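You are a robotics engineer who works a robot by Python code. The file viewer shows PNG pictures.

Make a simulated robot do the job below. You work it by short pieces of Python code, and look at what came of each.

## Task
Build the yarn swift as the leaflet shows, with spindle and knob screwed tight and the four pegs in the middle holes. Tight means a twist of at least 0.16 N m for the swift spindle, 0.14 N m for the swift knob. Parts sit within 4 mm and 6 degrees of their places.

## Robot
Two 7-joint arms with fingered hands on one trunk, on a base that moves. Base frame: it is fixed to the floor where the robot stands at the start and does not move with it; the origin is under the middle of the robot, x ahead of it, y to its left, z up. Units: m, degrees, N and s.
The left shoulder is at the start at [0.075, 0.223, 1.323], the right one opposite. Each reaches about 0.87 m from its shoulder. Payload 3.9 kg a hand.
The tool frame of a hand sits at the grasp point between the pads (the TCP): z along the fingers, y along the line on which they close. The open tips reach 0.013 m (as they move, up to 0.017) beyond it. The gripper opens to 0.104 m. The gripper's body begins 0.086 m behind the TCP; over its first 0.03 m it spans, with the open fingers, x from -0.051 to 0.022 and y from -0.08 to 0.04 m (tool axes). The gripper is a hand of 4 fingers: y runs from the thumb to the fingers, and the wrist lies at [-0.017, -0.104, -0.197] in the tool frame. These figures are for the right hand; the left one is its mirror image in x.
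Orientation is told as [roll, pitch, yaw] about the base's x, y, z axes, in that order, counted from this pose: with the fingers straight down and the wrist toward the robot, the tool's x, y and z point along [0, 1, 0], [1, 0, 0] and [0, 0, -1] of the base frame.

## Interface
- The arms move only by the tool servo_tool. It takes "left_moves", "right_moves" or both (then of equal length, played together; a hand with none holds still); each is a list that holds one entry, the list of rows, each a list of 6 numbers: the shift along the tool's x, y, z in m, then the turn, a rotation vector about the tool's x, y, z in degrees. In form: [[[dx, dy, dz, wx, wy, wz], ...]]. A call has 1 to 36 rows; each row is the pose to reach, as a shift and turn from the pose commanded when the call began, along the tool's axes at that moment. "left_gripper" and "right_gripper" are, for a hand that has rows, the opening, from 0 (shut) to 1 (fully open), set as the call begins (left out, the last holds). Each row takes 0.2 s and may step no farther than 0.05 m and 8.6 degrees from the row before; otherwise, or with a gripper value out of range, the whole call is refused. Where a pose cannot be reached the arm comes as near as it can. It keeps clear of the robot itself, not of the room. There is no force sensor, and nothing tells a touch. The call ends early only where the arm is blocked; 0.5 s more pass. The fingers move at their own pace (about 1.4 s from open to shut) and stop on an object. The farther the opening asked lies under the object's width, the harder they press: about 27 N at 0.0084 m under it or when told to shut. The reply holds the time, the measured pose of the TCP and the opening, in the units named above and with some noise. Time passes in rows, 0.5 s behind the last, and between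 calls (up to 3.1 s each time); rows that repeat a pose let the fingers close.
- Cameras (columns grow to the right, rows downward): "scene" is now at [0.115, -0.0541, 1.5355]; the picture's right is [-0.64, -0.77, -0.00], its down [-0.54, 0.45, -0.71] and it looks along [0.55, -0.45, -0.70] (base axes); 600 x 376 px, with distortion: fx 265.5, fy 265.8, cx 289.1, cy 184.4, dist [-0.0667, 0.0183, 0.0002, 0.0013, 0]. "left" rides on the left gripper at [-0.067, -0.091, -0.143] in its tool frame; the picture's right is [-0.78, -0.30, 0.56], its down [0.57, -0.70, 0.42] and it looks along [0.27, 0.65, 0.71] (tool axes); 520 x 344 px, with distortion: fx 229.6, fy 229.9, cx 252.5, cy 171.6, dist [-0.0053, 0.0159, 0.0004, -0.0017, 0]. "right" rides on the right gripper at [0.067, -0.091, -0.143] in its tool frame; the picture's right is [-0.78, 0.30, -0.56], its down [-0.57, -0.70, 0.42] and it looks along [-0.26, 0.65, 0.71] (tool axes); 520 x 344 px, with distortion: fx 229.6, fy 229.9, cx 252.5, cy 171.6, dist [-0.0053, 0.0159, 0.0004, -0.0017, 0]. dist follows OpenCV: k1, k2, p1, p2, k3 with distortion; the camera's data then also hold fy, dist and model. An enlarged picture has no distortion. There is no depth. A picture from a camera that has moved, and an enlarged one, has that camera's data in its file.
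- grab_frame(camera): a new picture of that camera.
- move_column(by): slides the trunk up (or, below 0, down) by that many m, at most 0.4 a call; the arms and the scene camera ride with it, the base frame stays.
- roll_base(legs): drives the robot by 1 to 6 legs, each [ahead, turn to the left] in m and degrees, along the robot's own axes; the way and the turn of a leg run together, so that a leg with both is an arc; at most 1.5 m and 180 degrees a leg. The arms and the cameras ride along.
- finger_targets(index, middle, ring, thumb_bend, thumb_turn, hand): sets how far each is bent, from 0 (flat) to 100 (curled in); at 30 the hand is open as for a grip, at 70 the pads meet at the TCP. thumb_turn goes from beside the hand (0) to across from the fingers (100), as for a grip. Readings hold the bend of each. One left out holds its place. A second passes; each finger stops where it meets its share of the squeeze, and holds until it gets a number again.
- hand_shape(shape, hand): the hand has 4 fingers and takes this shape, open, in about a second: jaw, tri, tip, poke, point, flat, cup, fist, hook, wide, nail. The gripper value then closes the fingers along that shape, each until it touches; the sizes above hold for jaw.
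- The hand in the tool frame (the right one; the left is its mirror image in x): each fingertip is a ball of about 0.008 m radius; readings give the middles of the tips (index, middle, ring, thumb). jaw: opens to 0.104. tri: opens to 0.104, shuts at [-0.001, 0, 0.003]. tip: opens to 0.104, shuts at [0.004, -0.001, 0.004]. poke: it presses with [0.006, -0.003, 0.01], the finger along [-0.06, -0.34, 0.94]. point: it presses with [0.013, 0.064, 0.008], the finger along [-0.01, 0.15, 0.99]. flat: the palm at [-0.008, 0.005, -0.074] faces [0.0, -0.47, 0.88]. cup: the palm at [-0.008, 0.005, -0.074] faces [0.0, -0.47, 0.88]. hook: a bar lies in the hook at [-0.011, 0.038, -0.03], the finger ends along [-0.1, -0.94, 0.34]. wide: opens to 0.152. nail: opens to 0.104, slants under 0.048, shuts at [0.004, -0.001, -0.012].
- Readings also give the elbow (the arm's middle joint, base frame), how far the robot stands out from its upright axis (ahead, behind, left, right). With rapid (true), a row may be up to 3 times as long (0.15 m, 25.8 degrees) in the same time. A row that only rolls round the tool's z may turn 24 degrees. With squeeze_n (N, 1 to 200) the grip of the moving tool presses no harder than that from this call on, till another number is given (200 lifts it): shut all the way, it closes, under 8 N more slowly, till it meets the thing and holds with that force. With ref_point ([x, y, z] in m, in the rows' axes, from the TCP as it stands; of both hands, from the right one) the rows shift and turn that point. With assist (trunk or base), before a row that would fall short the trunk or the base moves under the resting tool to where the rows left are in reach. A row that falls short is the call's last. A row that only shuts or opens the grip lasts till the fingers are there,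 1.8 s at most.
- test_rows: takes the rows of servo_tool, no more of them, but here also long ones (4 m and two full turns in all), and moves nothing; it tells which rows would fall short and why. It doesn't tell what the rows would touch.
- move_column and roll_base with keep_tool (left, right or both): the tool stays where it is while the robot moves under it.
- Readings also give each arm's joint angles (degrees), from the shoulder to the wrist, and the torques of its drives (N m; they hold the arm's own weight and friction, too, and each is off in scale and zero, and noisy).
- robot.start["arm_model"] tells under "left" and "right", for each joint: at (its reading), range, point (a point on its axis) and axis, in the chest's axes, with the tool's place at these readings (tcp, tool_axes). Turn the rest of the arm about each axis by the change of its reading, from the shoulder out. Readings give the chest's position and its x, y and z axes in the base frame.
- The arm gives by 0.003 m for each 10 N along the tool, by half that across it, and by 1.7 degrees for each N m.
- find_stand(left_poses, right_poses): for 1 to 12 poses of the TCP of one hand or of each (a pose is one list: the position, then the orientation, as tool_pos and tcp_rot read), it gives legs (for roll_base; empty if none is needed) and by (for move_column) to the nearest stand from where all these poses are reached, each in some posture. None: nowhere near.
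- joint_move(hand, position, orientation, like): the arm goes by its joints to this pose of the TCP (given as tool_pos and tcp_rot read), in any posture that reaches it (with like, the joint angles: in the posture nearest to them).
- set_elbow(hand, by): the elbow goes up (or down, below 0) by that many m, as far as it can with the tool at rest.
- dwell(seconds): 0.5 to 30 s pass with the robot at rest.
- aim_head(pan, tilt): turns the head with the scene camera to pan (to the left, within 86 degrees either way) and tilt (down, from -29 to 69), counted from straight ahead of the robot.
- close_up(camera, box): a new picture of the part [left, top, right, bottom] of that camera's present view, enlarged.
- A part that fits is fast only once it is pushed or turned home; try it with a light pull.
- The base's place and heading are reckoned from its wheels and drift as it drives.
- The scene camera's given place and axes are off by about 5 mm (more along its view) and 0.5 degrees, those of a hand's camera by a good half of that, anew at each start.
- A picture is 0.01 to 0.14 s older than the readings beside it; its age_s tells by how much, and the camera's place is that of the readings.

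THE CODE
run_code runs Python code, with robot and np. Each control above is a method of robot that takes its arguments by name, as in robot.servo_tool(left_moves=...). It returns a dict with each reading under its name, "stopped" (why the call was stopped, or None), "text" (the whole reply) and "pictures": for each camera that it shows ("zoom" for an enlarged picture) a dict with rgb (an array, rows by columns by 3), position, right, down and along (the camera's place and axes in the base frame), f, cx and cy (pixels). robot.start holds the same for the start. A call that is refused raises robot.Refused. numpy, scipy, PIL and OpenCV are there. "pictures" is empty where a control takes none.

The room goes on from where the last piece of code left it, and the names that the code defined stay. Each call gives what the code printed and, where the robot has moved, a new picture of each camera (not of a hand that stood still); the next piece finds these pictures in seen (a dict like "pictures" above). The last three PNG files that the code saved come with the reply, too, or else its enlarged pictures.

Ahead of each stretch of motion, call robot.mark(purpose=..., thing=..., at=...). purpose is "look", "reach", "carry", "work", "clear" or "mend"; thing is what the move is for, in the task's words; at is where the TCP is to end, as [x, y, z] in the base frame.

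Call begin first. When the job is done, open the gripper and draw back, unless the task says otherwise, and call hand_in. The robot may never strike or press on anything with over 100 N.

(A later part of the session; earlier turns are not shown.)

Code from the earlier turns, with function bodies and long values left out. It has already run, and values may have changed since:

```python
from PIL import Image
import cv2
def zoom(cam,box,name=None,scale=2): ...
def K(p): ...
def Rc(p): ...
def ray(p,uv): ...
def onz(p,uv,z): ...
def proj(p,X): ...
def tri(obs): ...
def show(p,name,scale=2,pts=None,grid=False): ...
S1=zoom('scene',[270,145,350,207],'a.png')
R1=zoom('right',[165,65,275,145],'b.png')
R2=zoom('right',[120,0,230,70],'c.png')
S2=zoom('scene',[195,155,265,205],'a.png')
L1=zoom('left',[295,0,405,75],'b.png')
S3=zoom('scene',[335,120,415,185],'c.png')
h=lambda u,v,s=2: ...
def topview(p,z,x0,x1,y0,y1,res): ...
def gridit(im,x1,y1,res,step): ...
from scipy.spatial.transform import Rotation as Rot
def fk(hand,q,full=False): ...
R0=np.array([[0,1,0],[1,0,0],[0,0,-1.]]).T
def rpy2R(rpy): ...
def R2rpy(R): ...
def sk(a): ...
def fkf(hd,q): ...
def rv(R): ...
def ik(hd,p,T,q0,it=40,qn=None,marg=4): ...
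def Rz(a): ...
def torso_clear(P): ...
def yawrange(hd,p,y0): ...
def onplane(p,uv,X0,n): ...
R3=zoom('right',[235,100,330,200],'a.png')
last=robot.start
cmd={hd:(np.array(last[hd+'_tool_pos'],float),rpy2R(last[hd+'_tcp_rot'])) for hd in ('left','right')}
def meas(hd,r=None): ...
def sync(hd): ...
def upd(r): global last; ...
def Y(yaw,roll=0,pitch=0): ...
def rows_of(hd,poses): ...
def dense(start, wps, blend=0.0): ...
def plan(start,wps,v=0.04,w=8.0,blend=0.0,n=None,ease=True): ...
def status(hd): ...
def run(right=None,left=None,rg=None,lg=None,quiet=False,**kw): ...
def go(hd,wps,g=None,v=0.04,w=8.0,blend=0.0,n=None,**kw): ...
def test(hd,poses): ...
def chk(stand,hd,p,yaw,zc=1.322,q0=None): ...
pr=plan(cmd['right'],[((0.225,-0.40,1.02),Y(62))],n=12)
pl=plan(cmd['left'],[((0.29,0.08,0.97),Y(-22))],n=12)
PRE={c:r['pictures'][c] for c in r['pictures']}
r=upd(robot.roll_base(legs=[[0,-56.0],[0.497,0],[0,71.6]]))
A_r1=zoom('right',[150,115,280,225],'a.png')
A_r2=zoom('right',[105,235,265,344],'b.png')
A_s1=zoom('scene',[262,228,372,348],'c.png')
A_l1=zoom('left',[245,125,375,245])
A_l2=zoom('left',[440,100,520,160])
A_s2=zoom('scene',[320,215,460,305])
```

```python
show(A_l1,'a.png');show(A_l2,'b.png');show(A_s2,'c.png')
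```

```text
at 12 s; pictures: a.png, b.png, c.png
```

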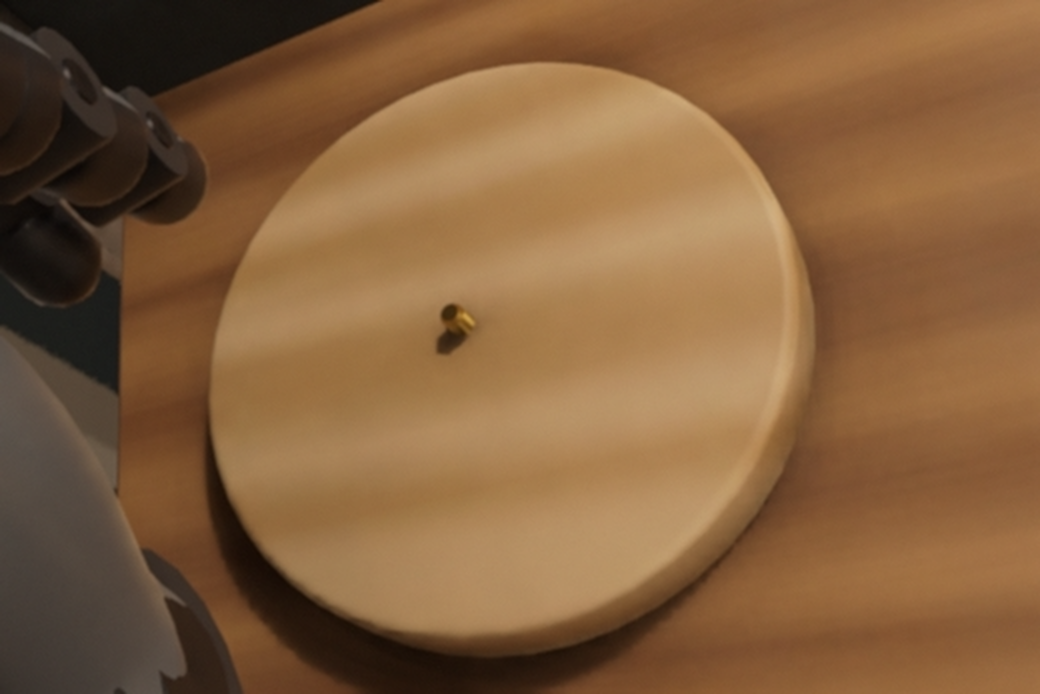

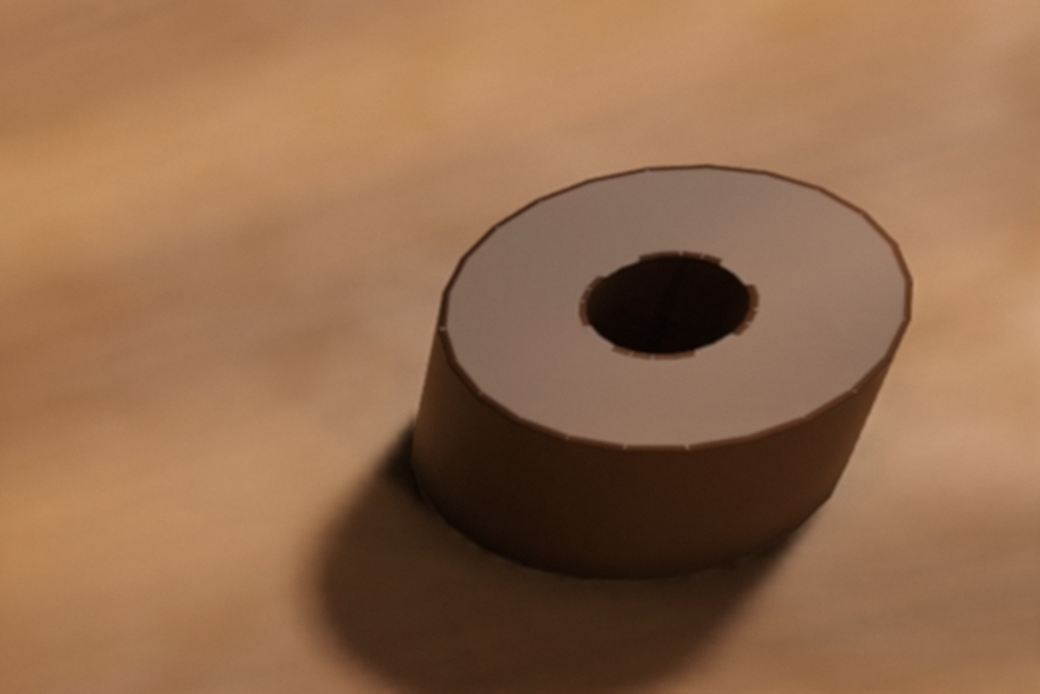

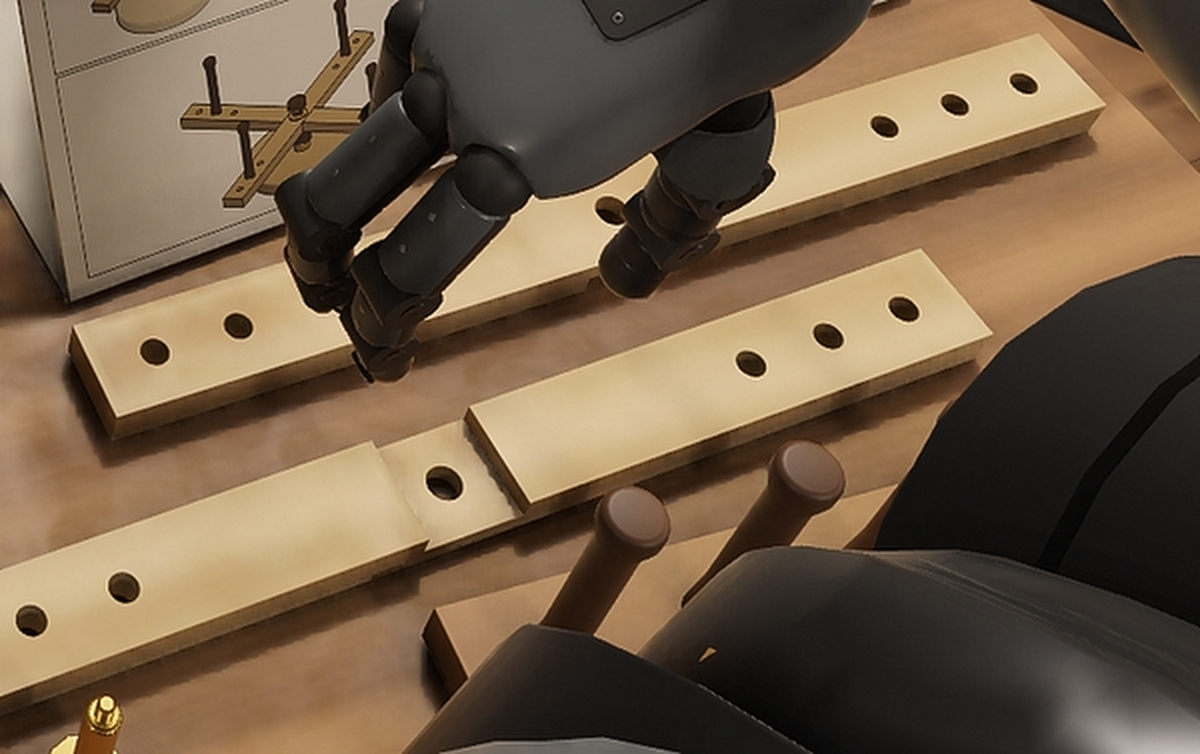

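```python
from scipy.optimize import least_squares
from scipy.sparse import lil_matrix
OBS=[]  # (cam, epoch, pic, name, uv, sigma px)
def add(cam,ep,p,d,s=2,sig=0.8):
    for n,uv in d.items(): OBS.append((cam,ep,p,n,h(*uv,s),sig))
add('scene',0,S1,{'spacer':(273,115),'washer':(449,281),'sptip':(827,325),'L1':(632,403),'L2':(715,364),'L3':(797,324),'U1':(767,151),'U2':(843,118),'U3':(918,86),'Lfl':(536,399),'Lnl':(609,467),'Ufl':(679,146),'Unl':(746,206),'Lc':(1077,207),'Lnotch_fl':(1004,179),'Lnotch_nl':(1076,239),'Lnotch_fr':(1085,138),'Lnotch_nr':(1163,196)})
add('right',0,R1,{'spacer':(693,113),'washer':(586,265),'sptip':(582,432),'L1':(500,395),'L3':(663,539),'U1':(857,523),'U2':(927,588),'Lfl':(472,317),'Lnl':(412,371),'Ufl':(830,452),'Unl':(785,502)})
add('scene',0,S2,{'stud':(558,318)},sig=1.5); add('left',0,L1,{'stud':(460,221)},sig=1.5); add('right',0,R2,{'stud':(531,153)})
add('scene',0,S3,{'Uc':(394,269),'U4':(622,171),'U5':(680,146),'U6':(737,121),'U3':(147,376),'U2':(77,406),'L6':(669,295),'L4':(546,354),'Lc':(297,490),'Unr':(811,127),'Ufr':(742,85),'Lfr':(672,252),'hfl':(316,562),'hnl':(404,640),'hnr':(900,436)})
add('scene',0,S3,{'peg1':(482,343),'peg2':(617,294),'peg3':(747,242),'peg4':(872,197)},sig=1.2)
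add('right',0,R3,{'hnl':(284,465)})
add('right',1,A_r1,{'L1':(564,435),'L2':(528,538),'L3':(489,653),'Lnl':(531,337),'Lfl':(643,399),'washer':(808,537),'sptip':(445,348)})
add('right',1,A_r2,{'Lc':(465,477),'U3':(812,524),'U2':(852,356),'Lnotch_nl':(431,338),'Lnotch_fl':(602,393),'Lnotch_nr':(341,573),'Lnotch_fr':(531,622),'Unl':(846,80),'hnl':(125,125),'hfl':(356,231)})
add('right',1,A_r2,{'peg1':(270,291)},sig=2.5)
add('scene',1,A_s1,{'spacer':(379,89),'washer':(461,256),'L1':(553,415),'L2':(624,390),'L3':(694,365),'Lc':(937,286),'L4':(1169,196),'U1':(718,187),'U2':(781,167),'Lfl':(486,394),'Lnl':(519,477),'Ufl':(657,168),'Unl':(689,237),'sptip':(682,453),'hfl':(930,381)})
add('scene',1,A_s2,{'U1':(154,351),'U2':(238,325),'U4':(884,126),'U5':(954,104),'U6':(1023,83),'L4':(750,363),'L5':(828,335),'L6':(903,309),'Lc':(444,483),'Ufr':(1038,33),'Unr':(1105,104),'Lfr':(920,249),'Lnr':(993,333),'Lnotch_fl':(372,441),'Lnotch_nl':(429,540),'Lnotch_fr':(468,407),'Lnotch_nr':(529,503)})
add('scene',1,A_s2,{'peg1':(637,520),'peg2':(812,474)},sig=1.5)
add('left',1,A_l1,{'stud':(450,313)},sig=1.2); add('left',1,A_l2,{'spacer':(669,303)},sig=2)
PLANE=['L1','L2','L3','L4','L5','L6','U1','U2','U3','U4','U5','U6','Uc','Lfl','Lnl','Lfr','Lnr','Ufl','Unl','Ufr','Unr','Lnotch_fl','Lnotch_nl','Lnotch_fr','Lnotch_nr']
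CAL={c:np.zeros(6) for c in ('scene','left','right')}
def cor(p,cam,d=None):
    d=CAL[cam] if d is None else d
    R=Rc(p); q=dict(p); q['position']=np.array(p['position'])+R.T@d[:3]; Rn=cv2.Rodrigues(d[3:].copy())[0].T@R
    q['right'],q['down'],q['along']=Rn; return q
def vkey(cam,p): return (cam,)+tuple(np.round(p['position'],4))+tuple(np.round(p['along'],4))
PT={}
def bundle(extra=None,verbose=True,sp=0.0006,sr=0.08):
    names=sorted({o[3] for o in OBS}); views=sorted({vkey(o[0],o[2]) for o in OBS}); cams=['scene','left','right']
    X0=[]
    for n in names:
        ob=[(o[2],o[4]) for o in OBS if o[3]==n]
        if n in PT: X0.append(PT[n])
        elif len({tuple(p['position']) for p,_ in ob})>1: X0.append(tri(ob)[0])
        else: X0.append(onz(*ob[0],0.92 if 'peg' in n else 0.82))
    ni={n:i for i,n in enumerate(names)};vi={v:i for i,v in enumerate(views)}
    o_c=np.array([cams.index(o[0]) for o in OBS]);o_v=np.array([vi[vkey(o[0],o[2])] for o in OBS]);o_n=np.array([ni[o[3]] for o in OBS]);o_e=np.array([o[1] for o in OBS])
    o_R=np.array([Rc(o[2]) for o in OBS]);o_p=np.array([o[2]['position'] for o in OBS]);o_f=np.array([o[2]['f'] for o in OBS]);o_s=np.array([o[5] for o in OBS])
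    o_u=[]
    for o in OBS:
        d=Rc(o[2])@ray(o[2],o[4])[1]; o_u.append(d[:2]/d[2])
    o_u=np.array(o_u); nv=len(views)
    def un(x): return x[:18].reshape(3,6),x[18:21],x[21:23],x[23:23+6*nv].reshape(nv,6),x[23+6*nv:].reshape(-1,3)
    def f(x,parts=False):
        C,E,Z,V,X=un(x); Xo=X[o_n].copy(); m=o_e==0
        c0=np.array([0.7,-0.6,0]); Xo[m]=(Xo[m]-c0)@Rz(np.degrees(E[2])).T+c0+[E[0],E[1],0]
        c=np.einsum('nij,nj->ni',o_R,Xo-o_p); D=C[o_c]+V[o_v]
        c=Rot.from_rotvec(D[:,3:]).inv().apply(c-D[:,:3])
        e=(c[:,:2]/c[:,2:]-o_u)*o_f[:,None]
        pri=[(C/np.array([[.005,.005,.008,.009,.009,.009],[.003,.003,.004,.005,.005,.005],[.003,.003,.004,.005,.005,.005]])).ravel(),E/[0.03,0.03,0.03],(V/np.r_[[sp]*3,[np.radians(sr)]*3]).ravel(),
             [(X[ni[n],2]-Z[0])/0.0002 for n in PLANE if n in ni],[(X[ni[n],2]-Z[1])/0.0003 for n in ('peg1','peg2','peg3','peg4')],[(X[ni[n],2]-X[ni['hnl'],2])/0.0003 for n in ('hfl','hnr')]]
        if extra: pri.append(extra({n:X[i] for n,i in ni.items()},C))
        if parts: return e
        return np.concatenate([(e/o_s[:,None]).ravel()]+[np.ravel(p) for p in pri])
    x0=np.r_[np.ravel([CAL[c] for c in cams]),0,0,0,0.82,0.92,np.zeros(6*nv),np.ravel(X0)]
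    s=least_squares(f,x0,loss='soft_l1',f_scale=2.0,x_scale=0.001)
    C,E,Z,V,X=un(s.x); cov=np.linalg.pinv(s.jac.T@s.jac); sd=np.sqrt(np.diag(cov)); sC,sE,sZ,sV,sX=un(sd)
    for i,c in enumerate(cams): CAL[c]=C[i].copy()
    for n,i in ni.items(): PT[n]=X[i].copy()
    e=f(s.x,True)
    global VD; VD={v:V[i] for v,i in vi.items()}
    for i,c in enumerate(cams): print(c,np.round(C[i,:3]*1000,1),np.round(np.degrees(C[i,3:]),2),'sd',np.round(sC[i,:3]*1000,1),np.round(np.degrees(sC[i,3:]),2))
    print('odo',E,'Z',Z,sZ,'rms px',np.sqrt((e**2).mean()))
    for k in np.argsort(-np.linalg.norm(e,axis=1)/o_s)[:5]: print('  worst',OBS[k][0],OBS[k][1],OBS[k][3],np.round(e[k],1))
    for n in (names if verbose is True else verbose or []): print(n,PT[n],np.round(sX[ni[n]]*1000,1))
bundle()
```

```text
scene [ 0.  -1.  -6.1] [0.18 0.17 0.09] sd [3.2 2.7 3.7] [0.14 0.19 0.18]
left [-0.6  0.7 -3.4] [-0.28  0.04  0.05] sd [2.5 2.3 3.2] [0.24 0.26 0.2 ]
right [-0.1  0.9  4.9] [-0.33 -0.36  0.18] sd [1.9 2.  2.6] [0.18 0.17 0.17]
odo [-0.0143  0.0029  0.0036] Z [0.821 0.927] [0.0039 0.0036] rms px 0.30545590633379677
  worst scene 0 Lnotch_fl [-1.6  0.1]
  worst right 0 sptip [0.9 0.3]
  worst right 1 Lnotch_fl [-0.8  0.3]
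  worst scene 0 hfl [-0.2 -0.8]
  worst scene 1 peg1 [-0.4 -1.4]
L1 [ 0.658  -0.6207  0.821 ] [2.2 2.3 3.9]
L2 [ 0.6542 -0.6552  0.821 ] [2.1 2.2 3.9]
L3 [ 0.6506 -0.6902  0.8211] [2.1 2.  3.9]
L4 [ 0.6232 -0.9485  0.821 ] [2.  2.1 3.9]
L5 [ 0.6196 -0.9835  0.821 ] [2.  2.3 3.9]
L6 [ 0.6157 -1.0179  0.821 ] [2.  2.4 3.9]
Lc [ 0.6367 -0.8192  0.8122] [2.  1.8 4. ]
Lfl [ 0.68   -0.5983  0.821 ] [2.3 2.4 3.9]
Lfr [ 0.6326 -1.0441  0.821 ] [2.1 2.5 3.9]
Lnl [ 0.6412 -0.5943  0.821 ] [2.1 2.4 3.9]
Lnotch_fl [ 0.6583 -0.801   0.8211] [2.  1.8 3.9]
Lnotch_fr [ 0.6542 -0.8417  0.821 ] [2.  1.8 3.9]
Lnotch_nl [ 0.6195 -0.7966  0.821 ] [1.9 1.8 3.9]
Lnotch_nr [ 0.6151 -0.8375  0.821 ] [1.9 1.8 3.9]
Lnr [ 0.5935 -1.0407  0.821 ] [2.  2.5 3.9]
U1 [ 0.7228 -0.7491  0.821 ] [2.4 2.  3.9]
U2 [ 0.7185 -0.784   0.821 ] [2.3 1.9 3.9]
U3 [ 0.7139 -0.8185  0.821 ] [2.3 1.9 3.9]
U4 [ 0.6818 -1.0764  0.821 ] [2.4 2.7 3.9]
U5 [ 0.6776 -1.1111  0.821 ] [2.4 2.9 3.9]
U6 [ 0.6732 -1.1458  0.821 ] [2.5 3.1 3.9]
Uc [ 0.6981 -0.9477  0.821 ] [2.4 2.3 3.9]
Ufl [ 0.7452 -0.7275  0.821 ] [2.5 2.1 3.9]
Ufr [ 0.6893 -1.1725  0.821 ] [2.6 3.3 3.9]
Unl [ 0.7061 -0.7218  0.821 ] [2.3 2.  3.9]
Unr [ 0.6506 -1.1673  0.821 ] [2.4 3.2 3.9]
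hfl [ 0.5976 -0.7808  0.8247] [1.8 1.8 4. ]
hnl [ 0.5494 -0.7713  0.8248] [1.7 1.8 4. ]
hnr [ 0.5029 -1.005   0.8248] [1.9 2.5 4. ]
peg1 [ 0.5674 -0.8051  0.927 ] [1.8 1.8 3.6]
peg2 [ 0.5555 -0.8631  0.927 ] [1.8 2.1 3.6]
peg3 [ 0.5454 -0.9229  0.927 ] [2.1 2.7 3.6]
peg4 [ 0.5331 -0.9804  0.927 ] [2.1 2.9 3.6]
spacer [ 0.8397 -0.6169  0.8334] [3.2 2.5 4. ]
sptip [ 0.6027 -0.6462  0.878 ] [1.9 2.1 3.7]
stud [ 0.8671 -0.357   0.841 ] [3.8 3.7 4.1]
washer [ 0.7463 -0.6184  0.8169] [2.6 2.4 4. ]
at 12 s; pictures: none, as the robot has not moved
```

```python
def circ(c,r,n=48):
    a=np.linspace(0,2*np.pi,n+1); return np.array(c,float)+r*np.stack([np.cos(a),np.sin(a),0*a],1)
def overlay(p,cam,curves,name,scale=2,raw=False):
    q=p if raw else corv(p,cam)
    im=cv2.resize(p['rgb'],None,fx=scale,fy=scale,interpolation=cv2.INTER_LANCZOS4).copy()
    for c in curves:
        c=np.atleast_2d(c); u=(np.atleast_2d(proj(q,c))+0.5)*scale-0.5
        if np.abs(u).max()>1e5: continue
        if len(c)==1: cv2.drawMarker(im,tuple(int(round(x)) for x in u[0]),(0,255,0),cv2.MARKER_CROSS,11,1)
        else: cv2.polylines(im,[np.round(u*16).astype(np.int32)],False,(0,255,255),1,cv2.LINE_AA,4)
    Image.fromarray(im).save(name)
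def corv(p,cam): return cor(p,cam,CAL[cam]+VD.get(vkey(cam,p),np.zeros(6)))
def zoomat(cam,X,half=22,name=None):
    p=robot.grab_frame(camera=cam)['pictures'][cam]; u=proj(cor(p,cam),X); H,W=p['rgb'].shape[:2]
    hw=half*W/H; c=[min(max(u[0],hw),W-hw),min(max(u[1],half),H-half)]
    return zoom(cam,[c[0]-hw,c[1]-half,c[0]+hw,c[1]+half],name)
sp=PT['sptip']; ZT=0.803
A_r3=zoomat('right',sp-[0,0,0.04],28)
overlay(A_r3,'right',[circ([*sp[:2],ZT],0.015),circ([*sp[:2],ZT+0.018],0.015),circ([*sp[:2],ZT+0.018],0.006),circ([*sp[:2],ZT+0.066],0.006),circ(sp,0.003)],'a.png')
overlay(R1,'right',[],'b.png')
for tp,yw in (((0.585,-0.28,0.93),-5),((0.575,-0.27,0.93),-15),((0.59,-0.28,0.96),-10)):
    test('left',plan(cmd['left'],[(tp,Y(yw))]))
test('right',plan(cmd['right'],[((0.603,-0.646,0.905),Y(84)),((0.603,-0.646,0.817),Y(84)),((0.603,-0.646,0.93),Y(84)),((0.867,-0.357,0.90),Y(130)),((0.867,-0.357,0.86),Y(130)),((0.867,-0.357,0.85),Y(40)),((0.867,-0.357,0.85),Y(0))],v=0.1,w=20));
```

```text
every row is in reach
left fingertips at the last pose, as now bent (base frame): [[0.643, -0.297, 0.926], [0.646, -0.274, 0.925], [0.648, -0.25, 0.929], [0.525, -0.274, 0.928]]
every row is in reach
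left fingertips at the last pose, as now bent (base frame): [[0.629, -0.297, 0.926], [0.636, -0.275, 0.925], [0.642, -0.252, 0.929], [0.517, -0.254, 0.928]]
every row is in reach
left fingertips at the last pose, as now bent (base frame): [[0.646, -0.302, 0.956], [0.651, -0.279, 0.955], [0.655, -0.256, 0.959], [0.531, -0.269, 0.958]]
right hand would fall short: row 13, 14, 15, 16 (row 13: the arm would meet the other arm; short by 0.002 m and 13.0 degrees; the last pose is in reach with the trunk moved by 0.05 m; with assist the robot looks for a place from which the rows are in reach)
right fingertips at the last pose, as now bent (base frame): [[0.907, -0.347, 0.847], [0.907, -0.368, 0.847], [0.861, -0.387, 0.905], [0.829, -0.357, 0.847]]
at 12 s; pictures: scene, a.png, b.png
```

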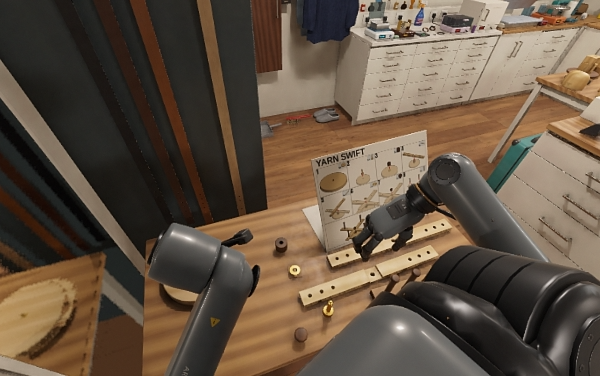

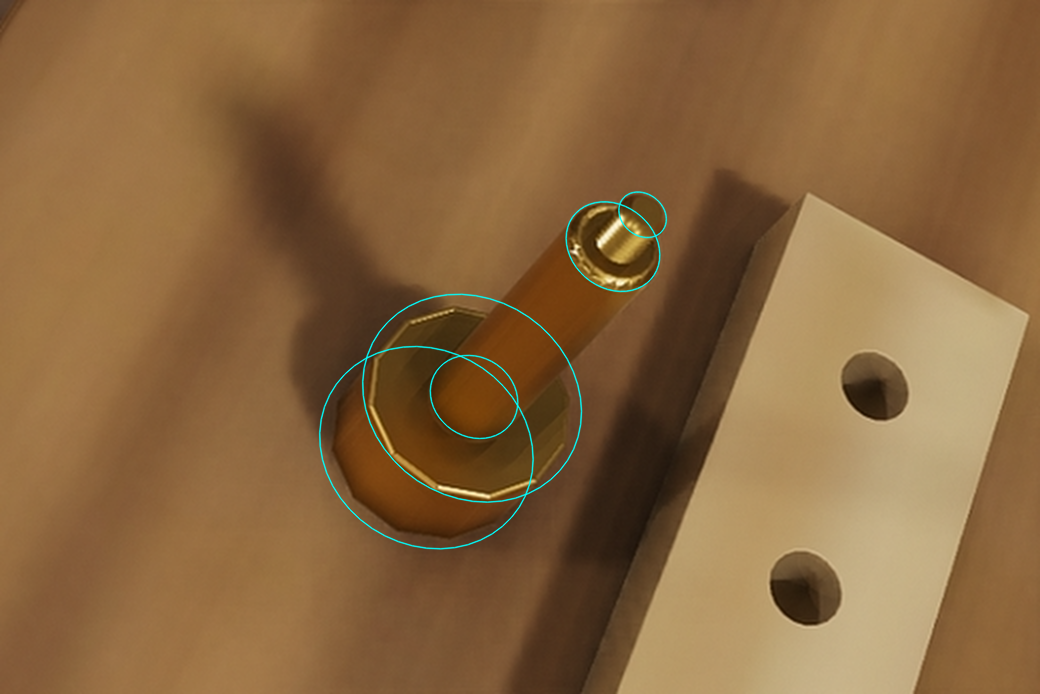

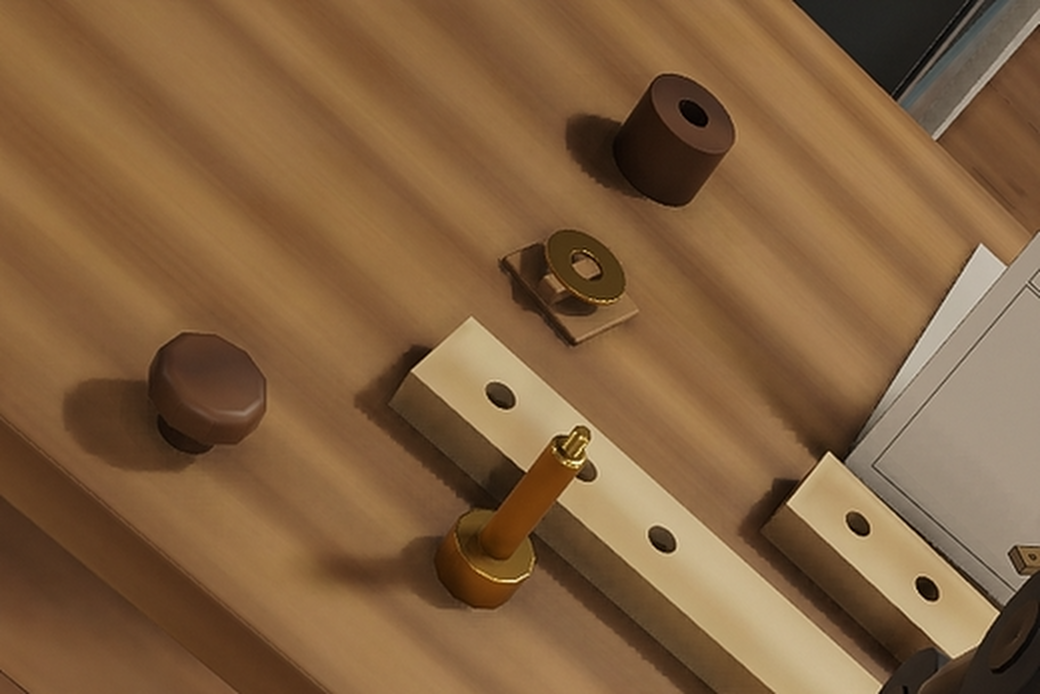

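```python
robot.mark(purpose='reach',thing='swift spindle',at=[0.603,-0.646,0.818])
pr=plan(cmd['right'],[((0.603,-0.655,0.95),Y(84)),((0.603,-0.646,0.895),Y(84))],n=9,blend=0.03)
pl=plan(cmd['left'],[((0.578,-0.276,0.93),Y(-12))],n=9)
r=run(right=pr,left=pl,rg=0.5,lg=0.25)
print(r['right_fingertips'],r['chest position'])
B_r1=zoomat('right',sp-[0,0,0.03],50,'a.png')
B_s1=zoomat('scene',PT['stud'],31,'b.png')
B_l1=zoomat('left',PT['stud'],28,'c.png')
```

```text
right t 14.7 pos [ 0.6032 -0.6463  0.8954] rot [0.1, 0.1, 83.8] err mm [ 0.2 -0.3  0.4] deg [-0.09  0.11 -0.2 ] w 0.0519 q [-43.7, 27.8, 10.9, 136.5, 66.9, -79.9, -69.9] elbow [0.26, -0.7807, 1.1289]
left t 14.7 pos [ 0.5786 -0.2767  0.9276] rot [-0.3, 0.0, -12.2] err mm [ 0.6 -0.7 -2.4] deg [-0.29  0.06 -0.2 ] w 0.0262 q [-13.8, 43.2, -56.0, 139.7, -11.8, -65.6, 39.9] elbow [0.2051, -0.022, 1.0965]
[[0.0098, 0.0342, 0.0039], [-0.0111, 0.0343, 0.0038], [-0.0291, -0.0068, -0.0538], [0.0, -0.0335, 0.0031]] [0.2893, -0.4181, 1.3215]
at 15 s; pictures: scene, right, left, a.png, b.png, c.png
```

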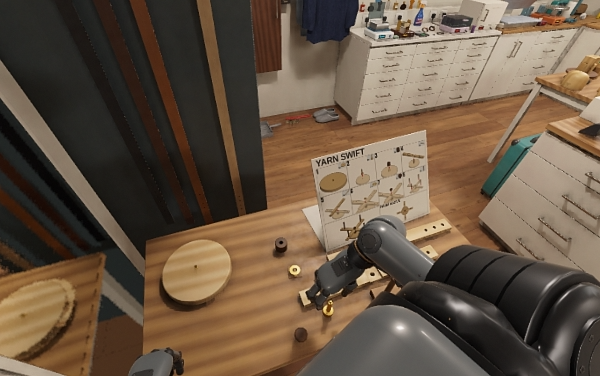

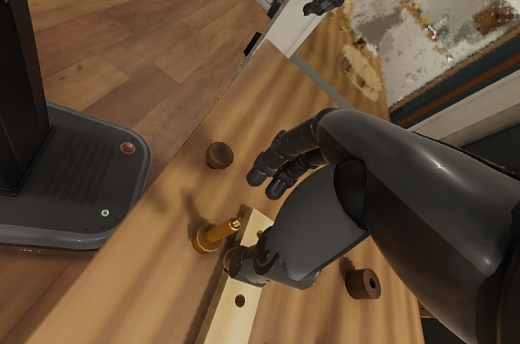

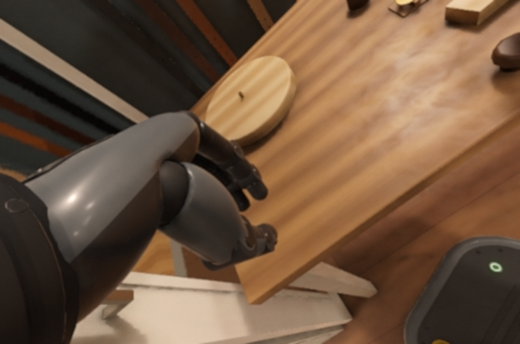

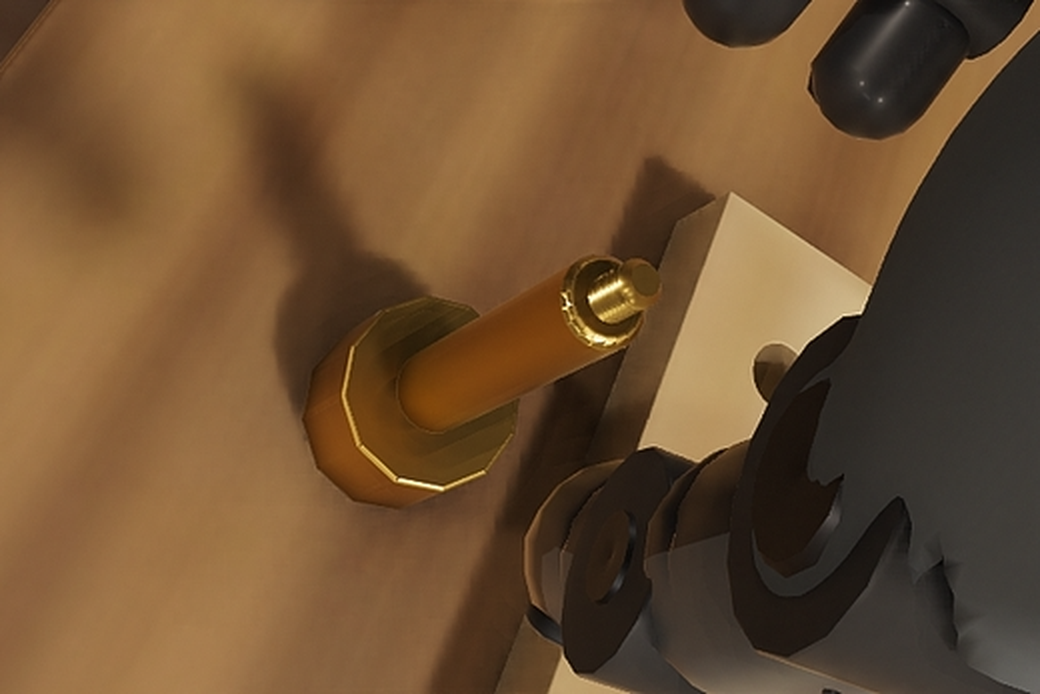

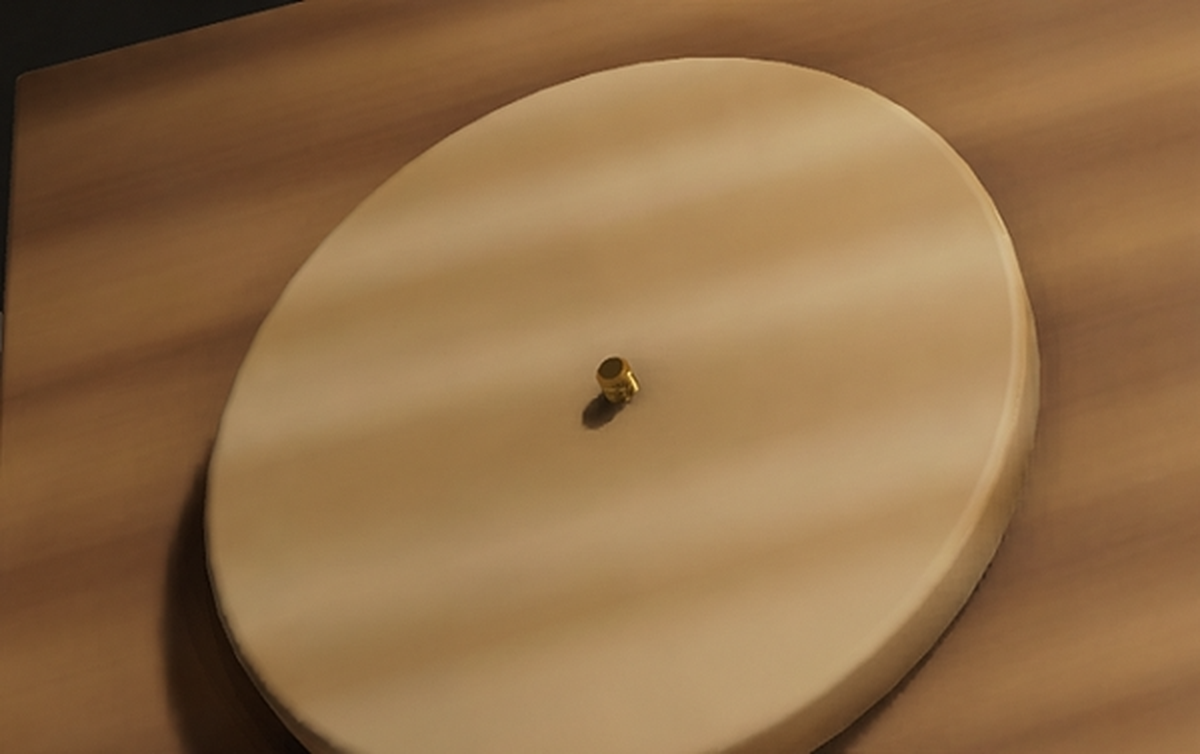

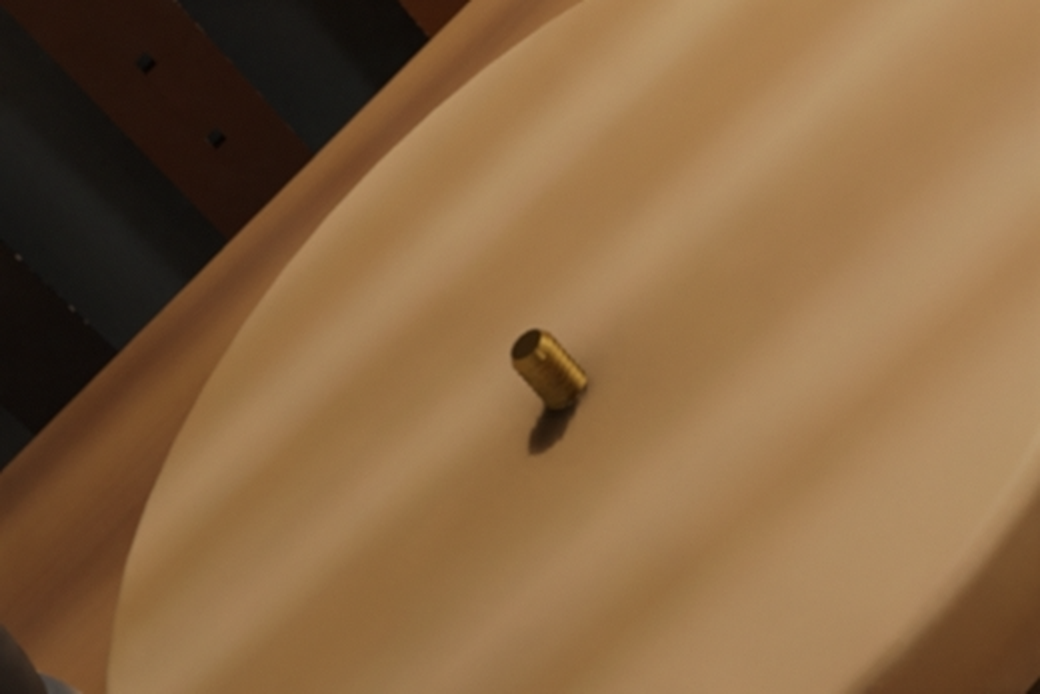

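```python
B_r2=zoom('right',[215,255,395,344],'a.png')
B_r3=zoom('right',[228,150,312,206])
B_l2=zoom('left',[375,0,505,60],'c.png')
def tool2w(x,hd='right'):
    p,R=meas(hd); return p+R@np.array(x,float)
def sphere_outline(p,cam,c,r):
    o=corv(p,cam)['position']; d=c-o; D=np.linalg.norm(d); d/=D; a=np.cross(d,[0,0,1.]);a/=np.linalg.norm(a);b=np.cross(d,a)
    t=np.linspace(0,2*np.pi,49); rr=r*np.sqrt(1-r*r/D/D); return c-d*r*r/D+rr*(np.outer(np.cos(t),a)+np.outer(np.sin(t),b))
ft=np.array(last['right_fingertips'])
overlay(B_r3,'right',[sphere_outline(B_r3,'right',tool2w(f),0.008) for f in ft[:2]]+[tool2w(f) for f in ft[:2]],'b.png')
print(B_r3['position'],tool2w([0.067,-0.091,-0.143]))
```

```text
[ 0.5285 -0.7288  1.039 ] [ 0.527  -0.7293  1.0387]
at 15 s; pictures: a.png, c.png, b.png
```

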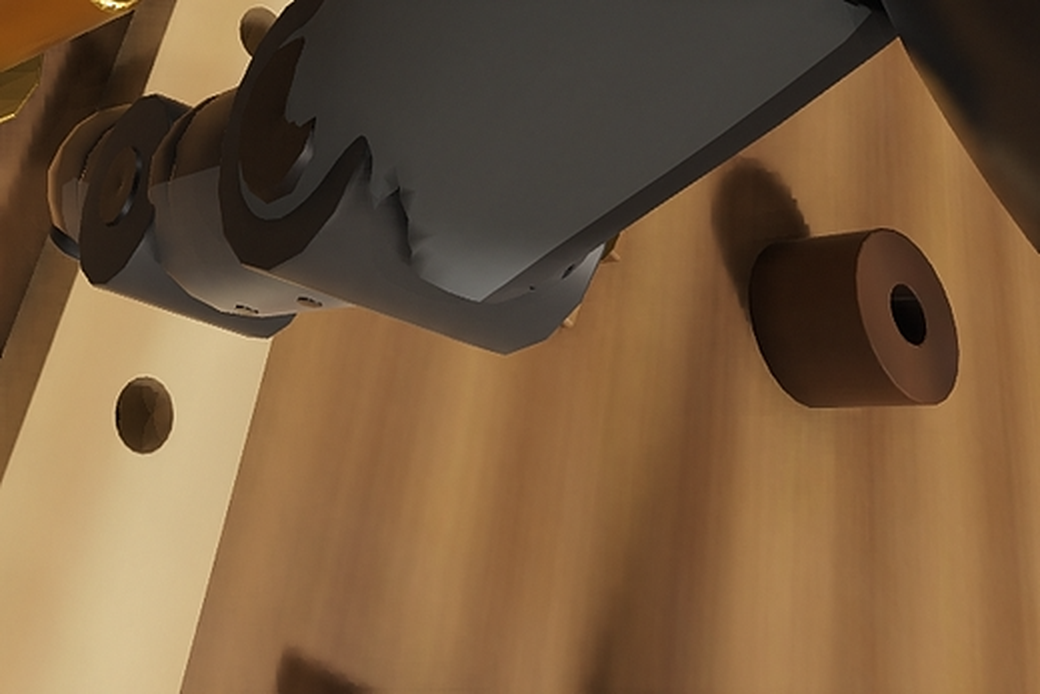

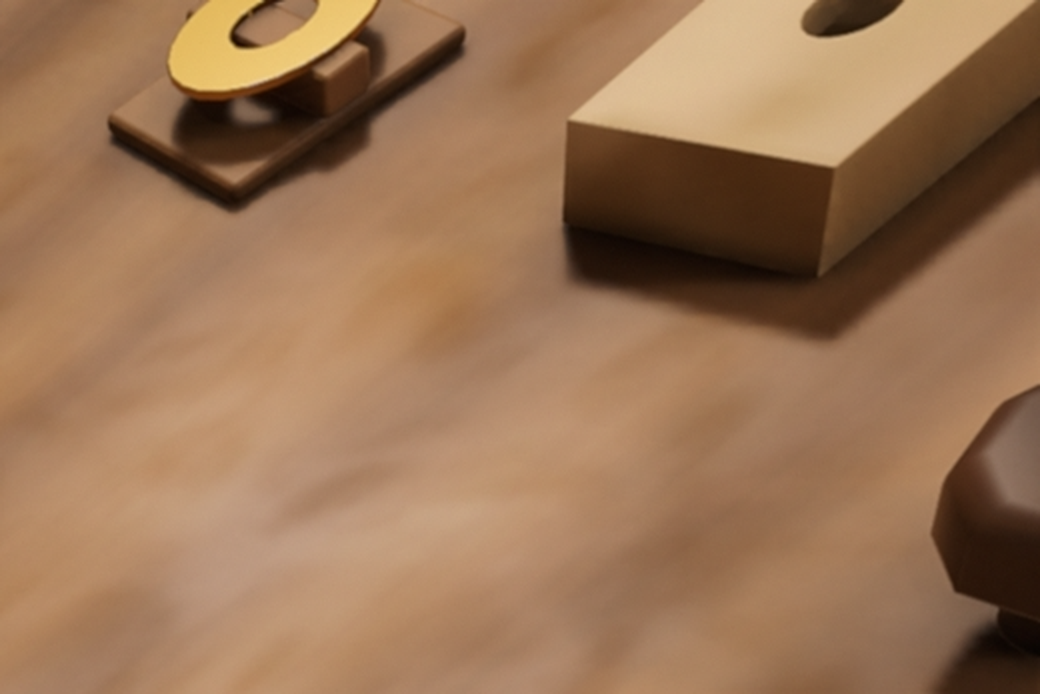

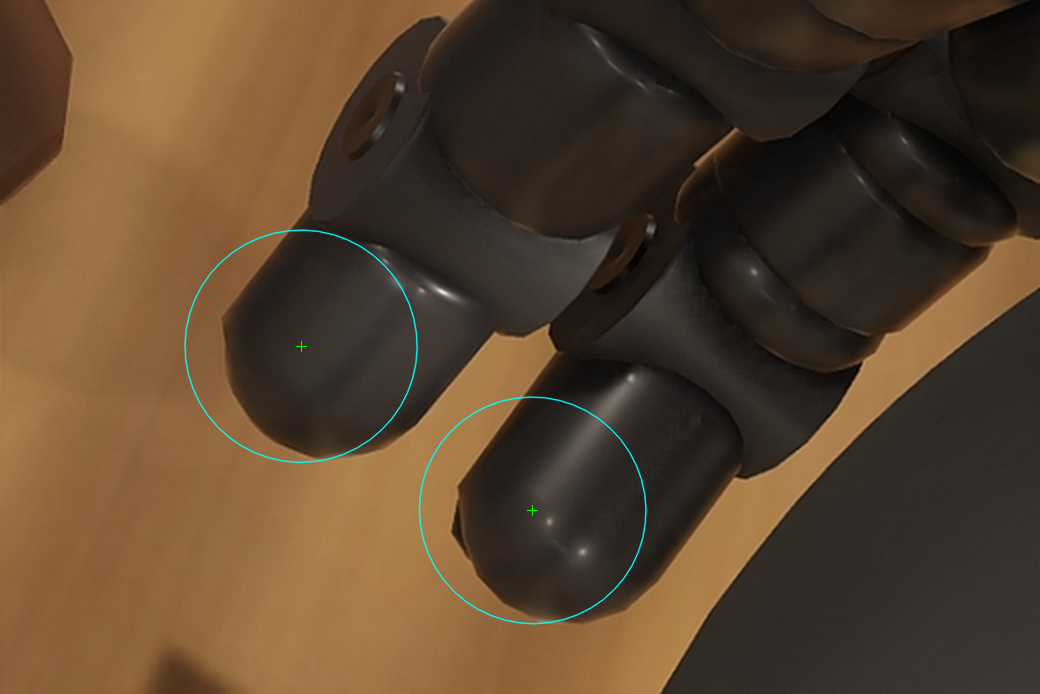

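```python
add('right',1,B_r1,{'sptip':(642,283),'Lnl':(730,192)},sig=0.8)
add('right',1,A_r3,{'sptip':(645,214),'Lnl':(808,193),'Lfl':(1029,316),'L1':(875,385),'L2':(806,588)},sig=0.8)
add('right',1,B_r2,{'L3':(144,414),'spacer':(908,314)},sig=0.6)
add('scene',1,B_s1,{'stud':(612,368)}); add('left',1,B_l1,{'stud':(526,345)})
add('left',1,B_l2,{'Lfl':(568,121),'Lnl':(835,167),'Lflb':(563,222),'Lnlb':(819,276)})
add('scene',0,S1,{'Lnlb':(607,505)});add('right',0,R1,{'Lnlb':(388,406)});add('scene',1,A_s1,{'Lnlb':(518,494)});add('scene',0,S1,{'Lflb':(534,439)})
MOUNT={'right':(np.array([0.067,-0.091,-0.143]),Rc(robot.start['pictures']['right'])@R0),'left':(np.array([-0.067,-0.091,-0.143]),Rc(robot.start['pictures']['left'])@R0)}
TOBS=[('right',B_r3,ft[0],h(335,348),6.),('right',B_r3,ft[1],h(565,510),6.)]
def extra(X,C):
    out=[]
    for cam,p,x,uv,s in TOBS:
        d=C[['scene','left','right'].index(cam)]; c=MOUNT[cam][1]@(x-MOUNT[cam][0]); c=Rot.from_rotvec(d[3:]).inv().apply(c-d[:3])
        out+=list((c[:2]/c[2]*p['f']+[p['cx'],p['cy']]-uv)/s)
    for a,b in (('Lfl','Lflb'),('Lnl','Lnlb')): out+=list((X[a]-X[b])[:2]/0.0002)
    return np.array(out)
bundle(extra,verbose=['sptip','stud','spacer','washer','Lc','Lnlb','Lflb','L1','peg1'],sp=0.0008)
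print(extra(PT,[CAL[c] for c in ('scene','left','right')]))
for v,d in VD.items(): print(v[:4],np.round(d[:3]*1000,1),np.round(np.degrees(d[3:]),2))
```

```text
scene [ 0.5  0.1 -7.1] [0.16 0.06 0.03] sd [2.5 2.1 2.3] [0.13 0.16 0.14]
left [-1.6  1.1 -1.7] [-0.44  0.06  0.01] sd [1.8 1.9 1.9] [0.22 0.21 0.15]
right [-1.3  1.   5.7] [-0.24 -0.4   0.08] sd [0.7 0.8 1.9] [0.14 0.14 0.13]
odo [-0.0132  0.0038  0.0039] Z [0.8201 0.9261] [0.0018 0.0019] rms px 0.3276205282429796
  worst scene 0 Lnotch_fl [-1.6  0.1]
  worst scene 0 Lflb [ 0.1 -1.2]
  worst right 0 sptip [1.1 0.3]
  worst right 1 sptip [ 1.  -0.2]
  worst right 1 Lnotch_fl [-0.7  0.3]
sptip [ 0.602  -0.6454  0.8771] [1.  1.1 1.7]
stud [ 0.8664 -0.3554  0.8397] [1.8 1.8 1.9]
spacer [ 0.8393 -0.6155  0.8323] [1.5 1.4 1.9]
washer [ 0.7454 -0.6171  0.816 ] [1.3 1.3 1.9]
Lc [ 0.6363 -0.8184  0.8112] [1.2 1.2 1.9]
Lnlb [ 0.6399 -0.5933  0.8026] [1.1 1.2 1.8]
Lflb [ 0.6792 -0.5973  0.8026] [1.1 1.2 1.9]
L1 [ 0.6571 -0.6197  0.8201] [1.1 1.2 1.8]
peg1 [ 0.5669 -0.8045  0.9261] [1.2 1.2 1.9]
[-0.0344  0.0171 -0.0241  0.2271  0.1107  0.0149  0.498   0.4204]
('left', np.float64(0.3415), np.float64(-0.1401), np.float64(1.1893)) [-0.   0.1  0.1] [-0.02 -0.01  0.  ]
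('left', np.float64(0.4746), np.float64(-0.3221), np.float64(1.0718)) [-0.2 -0.1  0.4] [-0.02 -0.02 -0.01]
('left', np.float64(0.655), np.float64(-0.4693), np.float64(1.1883)) [ 0.1  0.  -0.6] [0.01 0.03 0.01]
('right', np.float64(0.1287), np.float64(-0.6194), np.float64(1.2755)) [ 0.1 -0.   0.1] [-0.   -0.02  0.04]
('right', np.float64(0.5249), np.float64(-0.832), np.float64(1.1638)) [ 0.2 -0.1  0.1] [ 0.01 -0.   -0.05]
('right', np.float64(0.5285), np.float64(-0.7288), np.float64(1.039)) [-0.4  0.   0.1] [-0.02 -0.    0.01]
('scene', np.float64(0.115), np.float64(-0.0541), np.float64(1.5355)) [0.1 0.  0. ] [ 0.02 -0.01  0.01]
('scene', np.float64(0.4144), np.float64(-0.442), np.float64(1.5352)) [-0.  0. -0.] [-0. -0.  0.]
('scene', np.float64(0.4145), np.float64(-0.4424), np.float64(1.5351)) [-0.  -0.  -0.1] [-0.01  0.01 -0.01]
at 15 s; pictures: none, as the robot has not moved
```

```python
ZT=0.8024
def tcp_for(axis_xy,z,yaw,off):
    R=Y(yaw); p=np.array([axis_xy[0],axis_xy[1],z])-R@np.array([off[0],off[1],0]); return p,R
sp=PT['sptip'].copy()
g=tcp_for(sp,ZT+0.0148,84,(-0.001,0.001))
r=go('right',[g],g=0.42,v=0.025)
r=run(right=[g],rg=0.0,squeeze_n=18)
print(r['right_fingertips'],r['right_bend'])
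C_r1=zoomat('right',[*sp[:2],ZT+0.025],50,'a.png')
C_s1=zoomat('scene',[*sp[:2],ZT+0.025],31,'b.png')
```

```text
right t 16.1 pos [ 0.6006 -0.6464  0.8179] rot [0.1, 0.1, 83.8] err mm [-0.3 -0.1  0.7] deg [-0.09  0.11 -0.2 ] w 0.0415 q [-40.6, 25.8, 4.4, 124.2, 62.9, -73.1, -77.6] elbow [0.2685, -0.7691, 1.1122]
right t 17.8 pos [ 0.6005 -0.6465  0.8179] rot [0.1, 0.1, 83.8] err mm [-0.4 -0.2  0.7] deg [-0.09  0.11 -0.2 ] w 0.0189 q [-40.7, 25.8, 4.4, 124.2, 62.9, -73.1, -77.5] elbow [0.2688, -0.7696, 1.1147]
[[0.0083, 0.0157, 0.0041], [-0.0111, 0.0158, 0.0036], [-0.0307, -0.0063, -0.0587], [-0.0009, -0.0208, 0.0037]] [65.0, 64.0, 98.0, 61.0, 100.0]
at 18 s; pictures: scene, right, a.png, b.png
```

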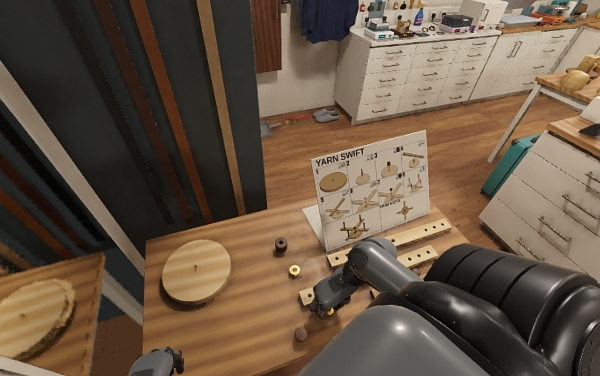

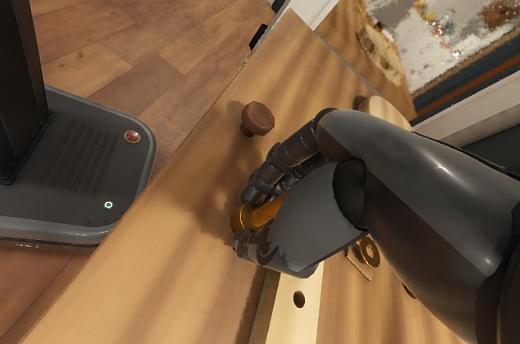

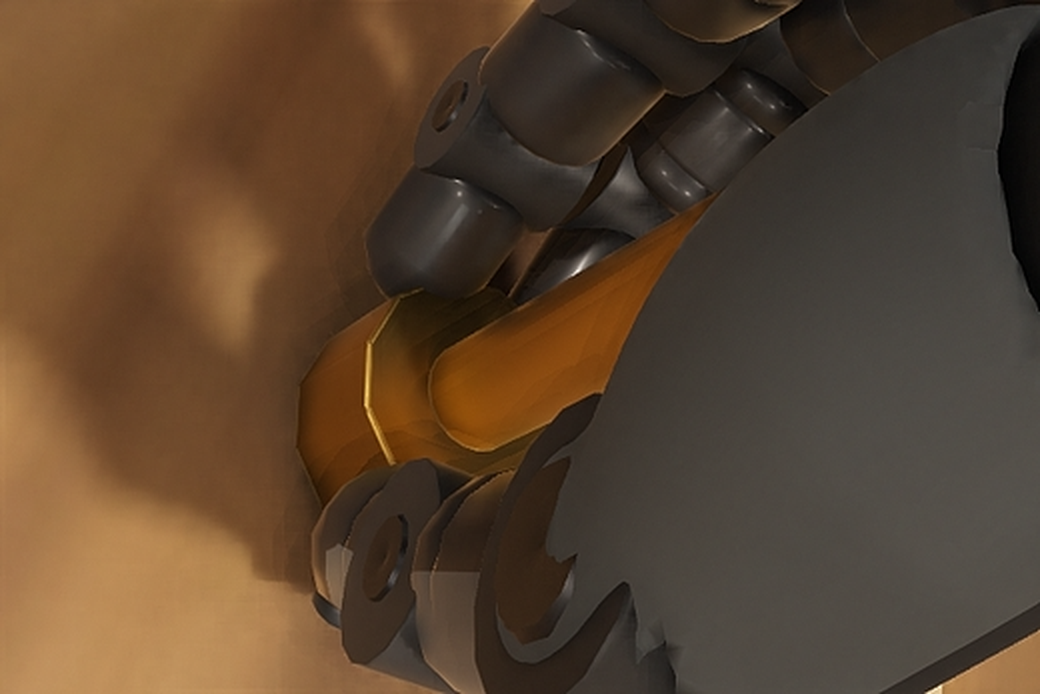

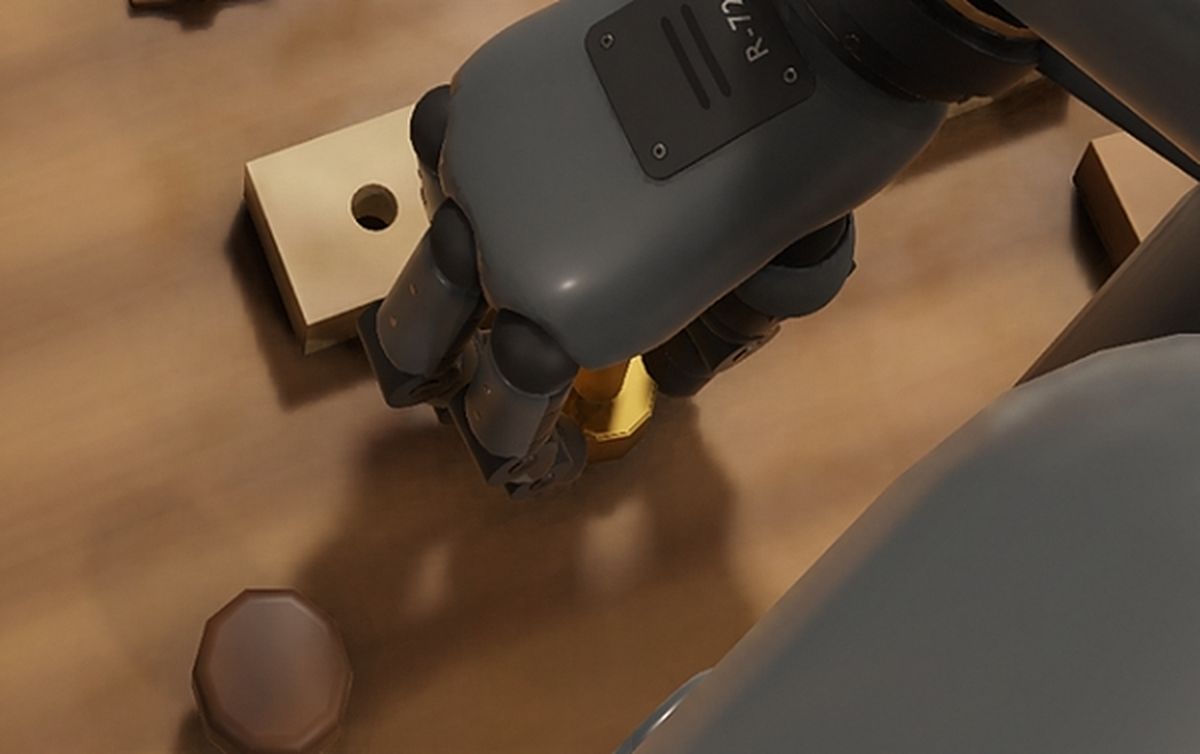

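```python
def toolcam(p,cam='right'):
    q={k:p[k] for k in ('f','cx','cy','rgb')}
    for k in ('fy','dist'):
        if k in p:q[k]=p[k]
    q['position']=MOUNT[cam][0]; q['right'],q['down'],q['along']=MOUNT[cam][1]
    return cor(q,cam)
def circ3(ft):
    P=np.array(ft)[[0,1,3],:2]; A=2*(P[1:]-P[0]); b=(P[1:]**2).sum(1)-(P[0]**2).sum(); c=np.linalg.solve(A,b); return c,np.linalg.norm(P[0]-c)
def cyl_edges(q,c0,c1,r):
    c0=np.array(c0,float);c1=np.array(c1,float);a=(c1-c0)/np.linalg.norm(c1-c0); d=np.array(q['position'])-c0; d-=a*(d@a); D=np.linalg.norm(d); d/=D; b=np.cross(a,d); k=r/D
    return [np.array([c0,c1])+r*(k*d+s*np.sqrt(1-k*k)*b) for s in (-1,1)]
c,rad=circ3(last['right_fingertips']);print(c,rad)
q=toolcam(C_r1); zb=0.0155
overlay(q,'right',[circ([*c,zb],0.0135),circ([*c,zb-0.0175],0.0135),circ([*c,zb-0.0175],0.006)]+cyl_edges(q,[*c,0],[*c,-0.05],0.006),'a.png',raw=True)
q=corv(B_r1,'right')
overlay(B_r1,'right',[circ([*sp[:2],ZT],0.0135),circ([*sp[:2],ZT+0.0175],0.0135),circ([*sp[:2],ZT+0.0175],0.006),circ([*sp[:2],ZT+0.0655],0.006),circ(sp,0.003)]+cyl_edges(q,[*sp[:2],ZT+0.0175],[*sp[:2],ZT+0.065],0.006),'b.png')
```

```text
[-0.0015 -0.0012] 0.019566381734379277
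at 18 s; pictures: a.png, b.png
```

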